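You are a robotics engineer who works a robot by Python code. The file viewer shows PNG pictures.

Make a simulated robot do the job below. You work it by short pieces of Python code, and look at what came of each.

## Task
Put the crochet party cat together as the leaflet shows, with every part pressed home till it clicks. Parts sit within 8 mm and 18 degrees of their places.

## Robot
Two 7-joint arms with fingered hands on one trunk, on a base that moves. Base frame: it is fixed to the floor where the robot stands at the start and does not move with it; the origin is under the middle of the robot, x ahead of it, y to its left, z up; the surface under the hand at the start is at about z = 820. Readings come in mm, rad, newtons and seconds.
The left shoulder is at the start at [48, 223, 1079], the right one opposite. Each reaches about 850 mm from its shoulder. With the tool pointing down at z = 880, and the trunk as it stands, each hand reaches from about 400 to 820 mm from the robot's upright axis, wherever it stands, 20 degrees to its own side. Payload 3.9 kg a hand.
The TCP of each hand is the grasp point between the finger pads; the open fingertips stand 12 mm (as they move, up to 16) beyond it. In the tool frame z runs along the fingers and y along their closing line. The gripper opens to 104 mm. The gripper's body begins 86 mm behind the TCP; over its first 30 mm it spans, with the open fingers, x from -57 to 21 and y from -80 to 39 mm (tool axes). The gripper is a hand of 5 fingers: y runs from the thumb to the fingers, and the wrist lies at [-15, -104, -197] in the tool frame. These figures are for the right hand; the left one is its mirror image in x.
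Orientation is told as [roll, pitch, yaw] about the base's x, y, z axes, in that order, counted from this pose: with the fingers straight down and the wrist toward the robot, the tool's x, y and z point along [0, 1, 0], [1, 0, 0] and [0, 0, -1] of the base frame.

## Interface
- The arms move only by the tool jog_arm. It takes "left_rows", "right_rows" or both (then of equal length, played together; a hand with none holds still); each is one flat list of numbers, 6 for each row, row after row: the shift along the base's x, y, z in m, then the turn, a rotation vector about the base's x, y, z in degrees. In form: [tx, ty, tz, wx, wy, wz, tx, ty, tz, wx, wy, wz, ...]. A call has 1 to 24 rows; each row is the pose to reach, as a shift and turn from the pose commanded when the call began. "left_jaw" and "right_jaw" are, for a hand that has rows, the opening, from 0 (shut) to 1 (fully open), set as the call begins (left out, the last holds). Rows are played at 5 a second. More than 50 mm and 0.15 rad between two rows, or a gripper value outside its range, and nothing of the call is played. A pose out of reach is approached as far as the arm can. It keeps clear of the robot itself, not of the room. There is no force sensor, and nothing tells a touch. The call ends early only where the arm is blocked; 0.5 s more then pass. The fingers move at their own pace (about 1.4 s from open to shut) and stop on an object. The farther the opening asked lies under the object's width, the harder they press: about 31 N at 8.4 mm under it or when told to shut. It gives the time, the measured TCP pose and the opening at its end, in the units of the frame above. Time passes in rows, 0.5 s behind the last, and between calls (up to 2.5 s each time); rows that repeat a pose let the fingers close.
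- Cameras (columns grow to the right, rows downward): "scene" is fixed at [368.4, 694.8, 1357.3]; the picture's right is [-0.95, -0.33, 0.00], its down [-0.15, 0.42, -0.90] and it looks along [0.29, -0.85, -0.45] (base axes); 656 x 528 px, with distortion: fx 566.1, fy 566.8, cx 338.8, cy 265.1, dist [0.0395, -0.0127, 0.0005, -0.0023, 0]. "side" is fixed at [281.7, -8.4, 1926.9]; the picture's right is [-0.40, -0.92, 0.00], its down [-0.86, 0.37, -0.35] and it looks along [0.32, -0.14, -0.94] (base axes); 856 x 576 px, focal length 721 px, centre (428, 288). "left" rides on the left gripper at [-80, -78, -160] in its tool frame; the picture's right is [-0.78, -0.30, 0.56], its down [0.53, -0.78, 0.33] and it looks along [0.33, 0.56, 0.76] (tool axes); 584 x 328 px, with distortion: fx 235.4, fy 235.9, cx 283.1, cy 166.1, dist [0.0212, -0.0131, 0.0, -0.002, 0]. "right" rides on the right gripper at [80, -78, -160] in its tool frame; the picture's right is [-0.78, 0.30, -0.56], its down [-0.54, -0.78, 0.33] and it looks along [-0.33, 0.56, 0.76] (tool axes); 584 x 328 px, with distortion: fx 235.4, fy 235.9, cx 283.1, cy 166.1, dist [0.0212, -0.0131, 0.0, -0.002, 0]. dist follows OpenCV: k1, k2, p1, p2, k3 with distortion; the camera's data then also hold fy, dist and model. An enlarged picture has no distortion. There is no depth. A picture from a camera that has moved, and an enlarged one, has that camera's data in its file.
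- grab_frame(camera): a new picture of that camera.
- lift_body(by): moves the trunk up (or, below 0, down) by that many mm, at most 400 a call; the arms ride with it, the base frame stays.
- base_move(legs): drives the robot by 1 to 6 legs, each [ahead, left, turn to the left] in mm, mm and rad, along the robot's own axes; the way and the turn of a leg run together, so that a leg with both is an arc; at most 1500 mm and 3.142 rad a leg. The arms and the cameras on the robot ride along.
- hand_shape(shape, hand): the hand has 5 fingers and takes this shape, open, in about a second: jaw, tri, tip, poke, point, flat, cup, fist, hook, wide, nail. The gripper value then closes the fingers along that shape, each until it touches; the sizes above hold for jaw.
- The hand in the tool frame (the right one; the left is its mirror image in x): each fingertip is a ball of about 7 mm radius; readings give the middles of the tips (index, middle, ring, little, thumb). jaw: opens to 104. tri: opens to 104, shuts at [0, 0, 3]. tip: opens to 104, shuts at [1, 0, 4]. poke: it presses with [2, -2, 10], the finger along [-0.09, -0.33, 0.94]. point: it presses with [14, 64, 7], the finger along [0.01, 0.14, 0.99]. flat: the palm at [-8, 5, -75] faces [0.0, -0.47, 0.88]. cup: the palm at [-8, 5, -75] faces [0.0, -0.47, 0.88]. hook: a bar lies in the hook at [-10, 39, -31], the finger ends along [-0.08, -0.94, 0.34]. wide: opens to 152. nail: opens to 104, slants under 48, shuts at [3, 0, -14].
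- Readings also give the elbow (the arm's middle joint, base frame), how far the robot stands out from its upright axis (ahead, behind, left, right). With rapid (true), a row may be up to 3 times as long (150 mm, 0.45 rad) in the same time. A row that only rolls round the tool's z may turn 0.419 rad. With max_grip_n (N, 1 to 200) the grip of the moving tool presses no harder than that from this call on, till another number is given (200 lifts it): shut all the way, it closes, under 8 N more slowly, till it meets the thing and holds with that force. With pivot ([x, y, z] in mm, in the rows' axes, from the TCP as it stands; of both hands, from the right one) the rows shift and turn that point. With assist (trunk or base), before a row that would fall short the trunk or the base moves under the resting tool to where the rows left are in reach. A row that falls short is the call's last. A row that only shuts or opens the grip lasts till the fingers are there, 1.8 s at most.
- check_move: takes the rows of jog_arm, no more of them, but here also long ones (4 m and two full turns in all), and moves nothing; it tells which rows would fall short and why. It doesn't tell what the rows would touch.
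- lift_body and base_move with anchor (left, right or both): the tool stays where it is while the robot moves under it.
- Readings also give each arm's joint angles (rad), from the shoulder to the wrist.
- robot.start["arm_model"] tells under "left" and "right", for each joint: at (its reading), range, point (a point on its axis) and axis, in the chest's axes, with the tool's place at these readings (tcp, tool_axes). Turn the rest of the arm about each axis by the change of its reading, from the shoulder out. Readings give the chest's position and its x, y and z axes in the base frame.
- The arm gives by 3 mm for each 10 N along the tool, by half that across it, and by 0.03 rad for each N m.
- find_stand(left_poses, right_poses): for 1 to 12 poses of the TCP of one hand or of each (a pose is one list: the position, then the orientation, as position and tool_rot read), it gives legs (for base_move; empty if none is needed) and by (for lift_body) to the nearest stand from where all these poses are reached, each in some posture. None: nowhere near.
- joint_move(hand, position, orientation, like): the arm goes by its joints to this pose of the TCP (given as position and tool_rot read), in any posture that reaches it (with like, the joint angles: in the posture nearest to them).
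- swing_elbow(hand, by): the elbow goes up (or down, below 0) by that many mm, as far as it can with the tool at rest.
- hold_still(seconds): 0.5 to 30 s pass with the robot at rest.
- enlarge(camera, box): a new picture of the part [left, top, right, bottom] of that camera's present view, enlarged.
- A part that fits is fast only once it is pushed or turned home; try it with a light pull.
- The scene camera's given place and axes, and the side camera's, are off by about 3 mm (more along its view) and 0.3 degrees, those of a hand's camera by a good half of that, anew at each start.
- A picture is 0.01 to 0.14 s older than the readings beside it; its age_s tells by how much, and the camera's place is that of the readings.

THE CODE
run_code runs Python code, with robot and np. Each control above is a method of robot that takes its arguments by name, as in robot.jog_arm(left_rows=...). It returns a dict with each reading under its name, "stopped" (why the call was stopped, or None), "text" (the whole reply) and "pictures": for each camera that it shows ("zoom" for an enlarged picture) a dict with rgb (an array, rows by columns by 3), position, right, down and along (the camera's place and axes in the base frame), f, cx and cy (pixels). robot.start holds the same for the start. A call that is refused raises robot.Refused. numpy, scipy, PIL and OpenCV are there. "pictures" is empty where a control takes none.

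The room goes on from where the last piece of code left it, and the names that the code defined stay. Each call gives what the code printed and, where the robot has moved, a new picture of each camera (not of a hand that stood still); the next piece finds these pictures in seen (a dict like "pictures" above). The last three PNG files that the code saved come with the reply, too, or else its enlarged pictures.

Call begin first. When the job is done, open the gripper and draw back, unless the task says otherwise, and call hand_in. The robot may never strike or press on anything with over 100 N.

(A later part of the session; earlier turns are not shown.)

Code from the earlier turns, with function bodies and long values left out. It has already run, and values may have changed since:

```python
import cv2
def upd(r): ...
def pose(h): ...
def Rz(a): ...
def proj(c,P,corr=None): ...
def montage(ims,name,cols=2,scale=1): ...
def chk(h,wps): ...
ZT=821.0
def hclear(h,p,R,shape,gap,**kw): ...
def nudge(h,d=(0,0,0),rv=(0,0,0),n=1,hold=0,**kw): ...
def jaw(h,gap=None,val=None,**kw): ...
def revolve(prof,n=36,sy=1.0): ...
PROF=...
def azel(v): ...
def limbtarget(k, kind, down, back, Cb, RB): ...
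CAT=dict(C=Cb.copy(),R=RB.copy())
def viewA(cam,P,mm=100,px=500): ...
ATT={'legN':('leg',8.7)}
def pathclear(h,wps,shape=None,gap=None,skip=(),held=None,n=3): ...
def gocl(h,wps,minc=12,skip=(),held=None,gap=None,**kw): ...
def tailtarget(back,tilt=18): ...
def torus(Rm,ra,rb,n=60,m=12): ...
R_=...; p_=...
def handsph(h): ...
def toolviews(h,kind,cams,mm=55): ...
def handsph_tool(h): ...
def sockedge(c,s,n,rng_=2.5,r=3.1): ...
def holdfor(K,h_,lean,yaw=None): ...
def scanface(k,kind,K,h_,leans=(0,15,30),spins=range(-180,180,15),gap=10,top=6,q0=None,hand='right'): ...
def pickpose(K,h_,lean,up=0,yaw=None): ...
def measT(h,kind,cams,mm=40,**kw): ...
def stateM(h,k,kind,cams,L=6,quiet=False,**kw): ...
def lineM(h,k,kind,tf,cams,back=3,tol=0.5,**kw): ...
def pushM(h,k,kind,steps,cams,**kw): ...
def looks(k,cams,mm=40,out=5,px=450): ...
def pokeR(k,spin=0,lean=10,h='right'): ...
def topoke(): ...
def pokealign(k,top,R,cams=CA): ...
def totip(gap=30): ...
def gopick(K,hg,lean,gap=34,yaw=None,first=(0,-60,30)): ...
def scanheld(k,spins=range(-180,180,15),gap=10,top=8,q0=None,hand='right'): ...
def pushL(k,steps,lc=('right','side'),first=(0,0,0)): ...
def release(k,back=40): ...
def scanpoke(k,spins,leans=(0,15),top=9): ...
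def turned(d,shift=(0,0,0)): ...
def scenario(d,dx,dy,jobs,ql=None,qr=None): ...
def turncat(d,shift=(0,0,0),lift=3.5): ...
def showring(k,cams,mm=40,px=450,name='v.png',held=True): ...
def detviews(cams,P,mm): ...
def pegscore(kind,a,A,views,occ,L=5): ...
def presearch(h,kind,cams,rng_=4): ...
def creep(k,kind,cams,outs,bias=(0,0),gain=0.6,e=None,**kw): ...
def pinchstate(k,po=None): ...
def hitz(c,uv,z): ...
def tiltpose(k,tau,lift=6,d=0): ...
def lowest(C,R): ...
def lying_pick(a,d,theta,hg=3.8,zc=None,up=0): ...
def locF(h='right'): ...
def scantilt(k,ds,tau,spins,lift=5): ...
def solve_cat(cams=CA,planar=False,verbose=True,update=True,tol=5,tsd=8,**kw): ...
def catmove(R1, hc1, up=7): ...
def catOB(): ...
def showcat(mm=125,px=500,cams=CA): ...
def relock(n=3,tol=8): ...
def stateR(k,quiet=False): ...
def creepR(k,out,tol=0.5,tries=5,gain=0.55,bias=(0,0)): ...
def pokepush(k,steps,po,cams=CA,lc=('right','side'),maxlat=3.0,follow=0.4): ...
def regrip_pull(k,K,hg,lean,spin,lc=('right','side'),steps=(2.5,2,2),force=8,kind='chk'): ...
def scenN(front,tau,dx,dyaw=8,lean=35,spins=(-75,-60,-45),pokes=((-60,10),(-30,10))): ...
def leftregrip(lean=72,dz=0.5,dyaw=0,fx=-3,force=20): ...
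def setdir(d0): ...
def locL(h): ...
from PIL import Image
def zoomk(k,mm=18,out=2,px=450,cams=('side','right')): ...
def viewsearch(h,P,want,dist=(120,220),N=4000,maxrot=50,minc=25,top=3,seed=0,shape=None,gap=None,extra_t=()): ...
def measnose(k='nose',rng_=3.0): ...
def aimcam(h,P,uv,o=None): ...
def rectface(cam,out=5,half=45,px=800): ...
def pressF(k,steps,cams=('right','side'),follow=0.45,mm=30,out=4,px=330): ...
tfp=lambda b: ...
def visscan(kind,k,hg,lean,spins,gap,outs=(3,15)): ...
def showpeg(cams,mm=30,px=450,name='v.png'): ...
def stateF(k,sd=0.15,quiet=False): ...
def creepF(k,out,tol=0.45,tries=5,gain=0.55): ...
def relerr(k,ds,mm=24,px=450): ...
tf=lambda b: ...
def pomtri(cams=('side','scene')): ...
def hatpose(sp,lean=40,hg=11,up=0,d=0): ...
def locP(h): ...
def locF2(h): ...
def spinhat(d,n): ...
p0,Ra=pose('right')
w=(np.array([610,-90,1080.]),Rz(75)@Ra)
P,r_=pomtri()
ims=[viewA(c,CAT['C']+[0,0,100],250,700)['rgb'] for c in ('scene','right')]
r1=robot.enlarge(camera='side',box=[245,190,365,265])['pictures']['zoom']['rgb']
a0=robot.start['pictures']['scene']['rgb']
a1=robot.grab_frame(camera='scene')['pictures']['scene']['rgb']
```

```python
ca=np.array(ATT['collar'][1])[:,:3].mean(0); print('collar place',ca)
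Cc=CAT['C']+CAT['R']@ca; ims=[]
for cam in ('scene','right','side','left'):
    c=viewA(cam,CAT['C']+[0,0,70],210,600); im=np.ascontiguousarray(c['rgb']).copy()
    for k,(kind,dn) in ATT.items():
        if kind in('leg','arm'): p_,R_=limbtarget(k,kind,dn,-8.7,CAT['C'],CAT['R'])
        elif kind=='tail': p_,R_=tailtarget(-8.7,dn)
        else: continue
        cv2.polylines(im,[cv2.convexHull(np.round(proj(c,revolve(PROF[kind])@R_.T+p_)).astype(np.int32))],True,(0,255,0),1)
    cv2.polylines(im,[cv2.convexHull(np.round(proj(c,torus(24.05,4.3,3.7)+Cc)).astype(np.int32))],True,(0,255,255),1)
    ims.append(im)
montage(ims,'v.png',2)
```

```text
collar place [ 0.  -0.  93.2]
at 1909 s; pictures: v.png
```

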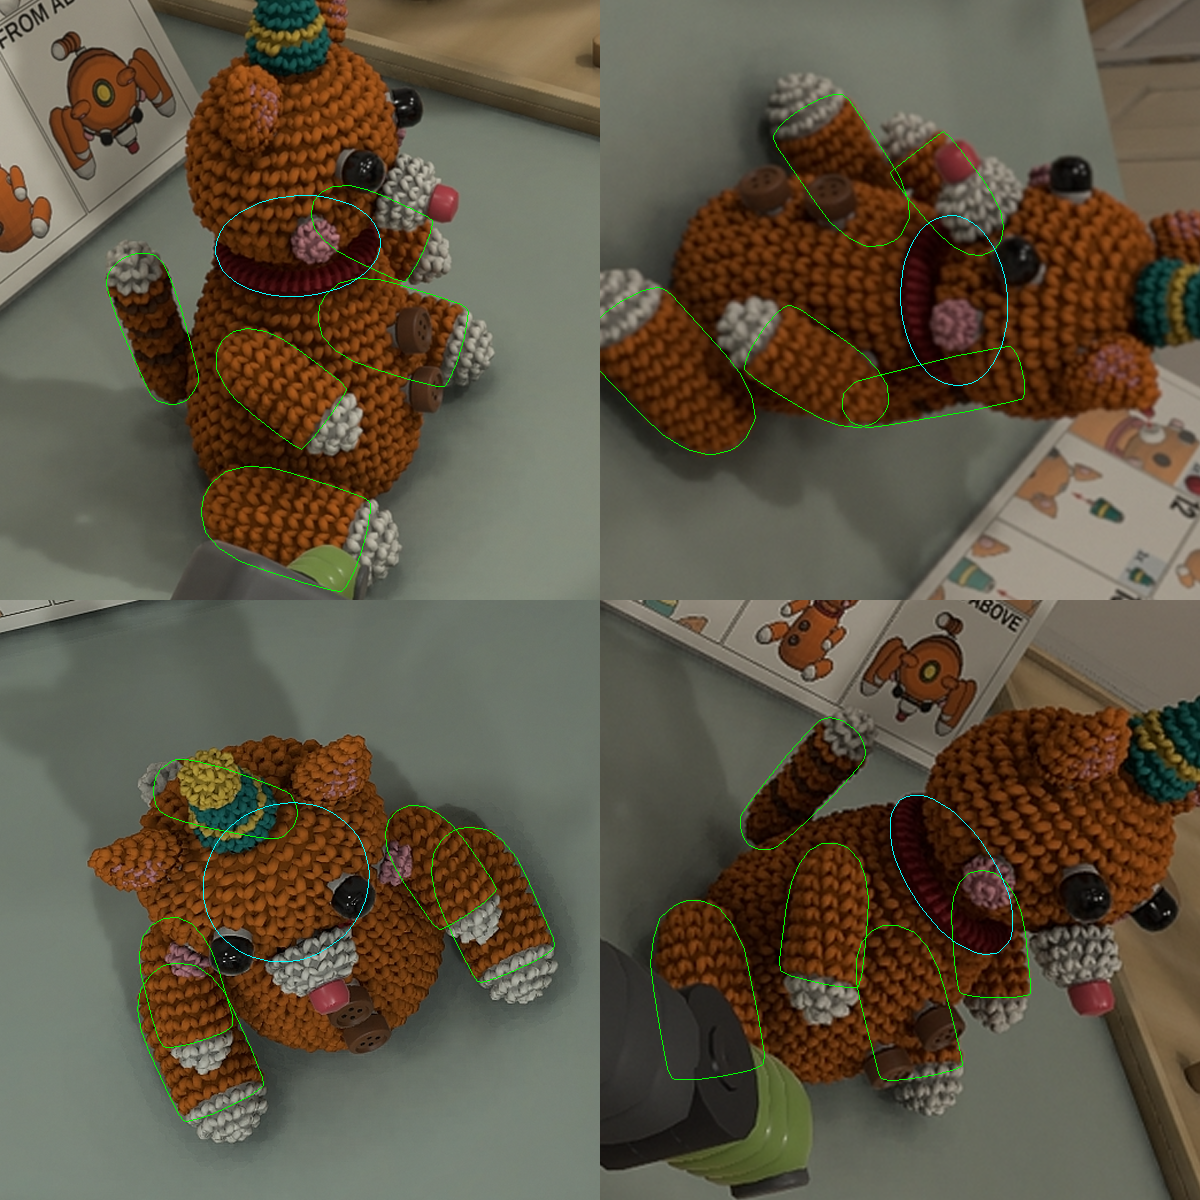

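```python
p0,Ra=pose('right'); gocl('right',[(np.array([545,-200,1080.]),Ra)],minc=40)
jaw('right',val=1); jaw('left',val=1)
upd(robot.hold_still(seconds=3))
print(hclear('right',*pose('right'),'tip',104),hclear('left',*pose('left'),'tri',104))
print(pomtri())
montage([viewA(c,CAT['C']+[0,0,100],250,600)['rgb'] for c in ('scene','side')],'a.png',2)
```

```text
clear [(148.4, 'body', 'itip', 0), (229.7, 'eyeA', 'ttip', 4), (232.7, 'chkB', 'ttip', 6)]
right at [ 546.6 -199.7 1077.5] err [-1.6 -0.3  2.5] [-0.   -0.    0.11] gap 37.7 q [ 1.67  1.2  -1.1   1.84  2.05 -1.16 -1.36]
right gap 98.5 [[-0.3, 57.6, 2.1], [-8.6, -2.9, -47.4], [-25.6, -7.2, -55.4], [-36.2, -8.3, -61.8], [-0.3, -59.1, 1.8]]
left gap 97.2 [[-9.1, 57.9, 3.0], [8.3, 58.9, 4.0], [24.9, -7.5, -56.0], [35.8, -8.4, -62.1], [0.1, -59.9, 2.2]]
[(220.4, 'body', 'itip'), (227.3, 'chkB', 'ttip'), (230.5, 'rim', 'itip'), (232.8, 'eyeA', 'itip')] [(147.8, 'table', 'curl'), (214.2, 'body', 'itip'), (229.5, 'scenecam', 'cam'), (259.2, 'leaflet', 'mtip')]
side 7.965378
scene 7.959764
(array([ 650.78,   92.43, 1023.94]), [0.09, 0.09])
at 1922 s; pictures: scene, right, side, a.png
```

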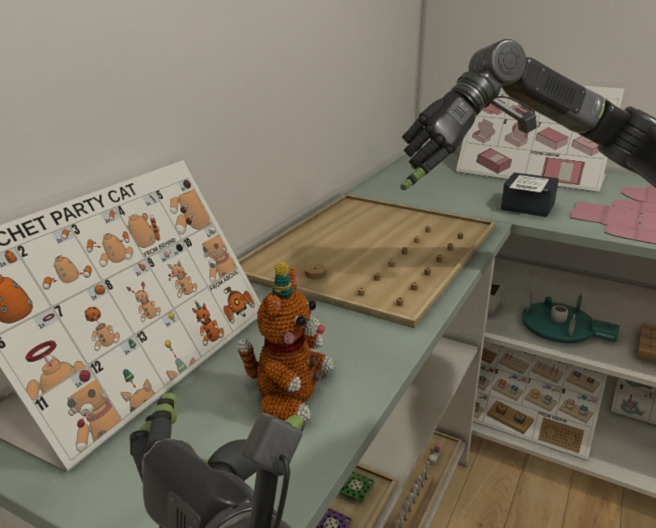

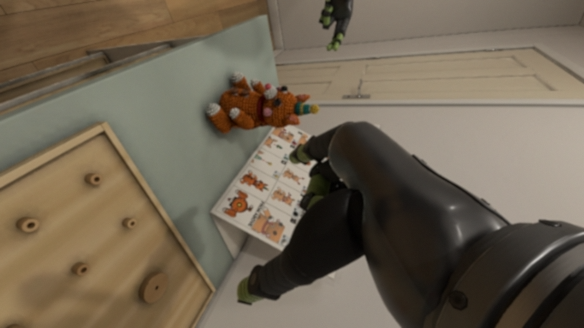

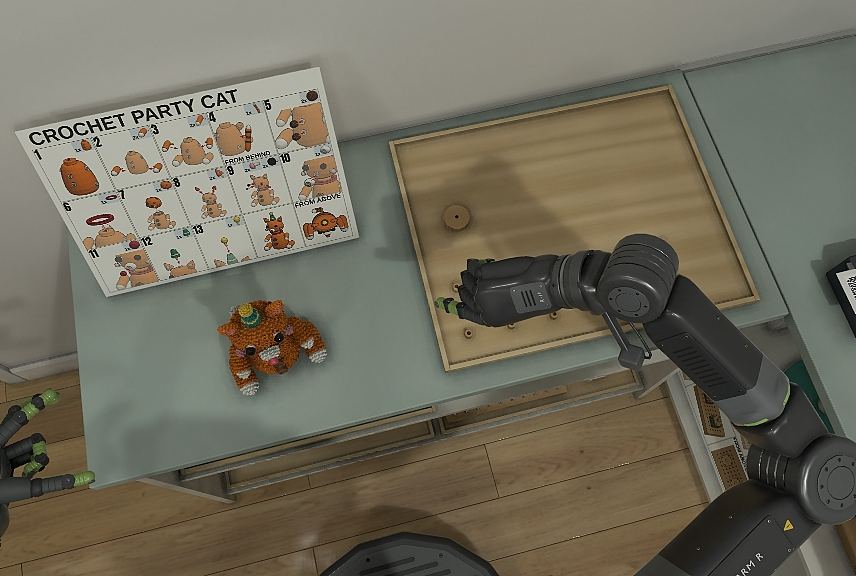

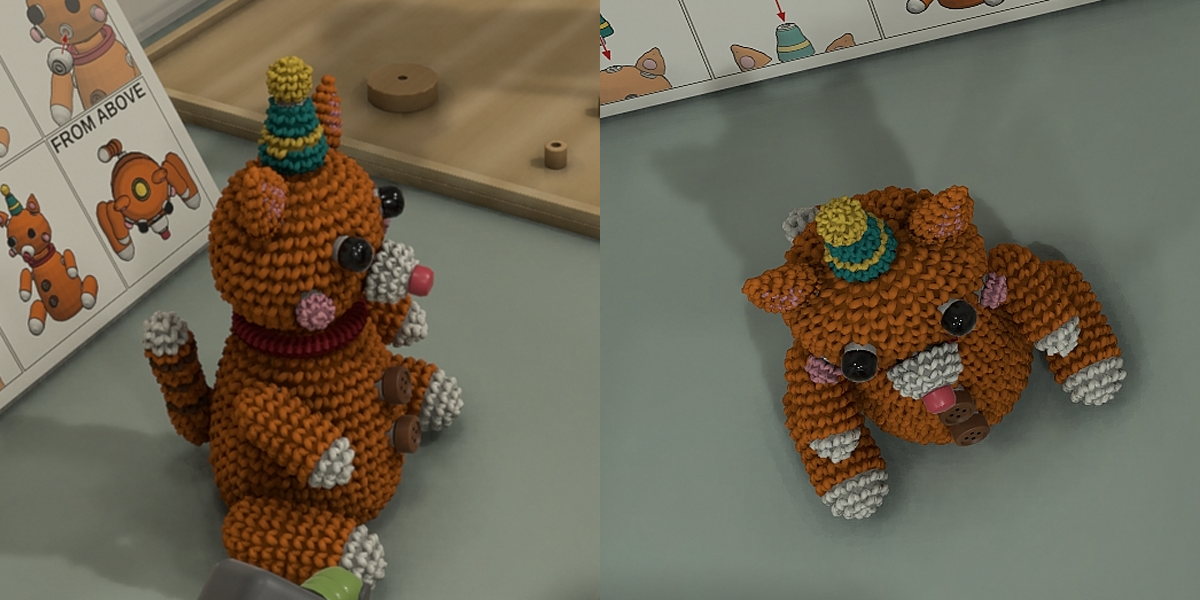

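Request:
hand_in()

```text
Handed in.
```

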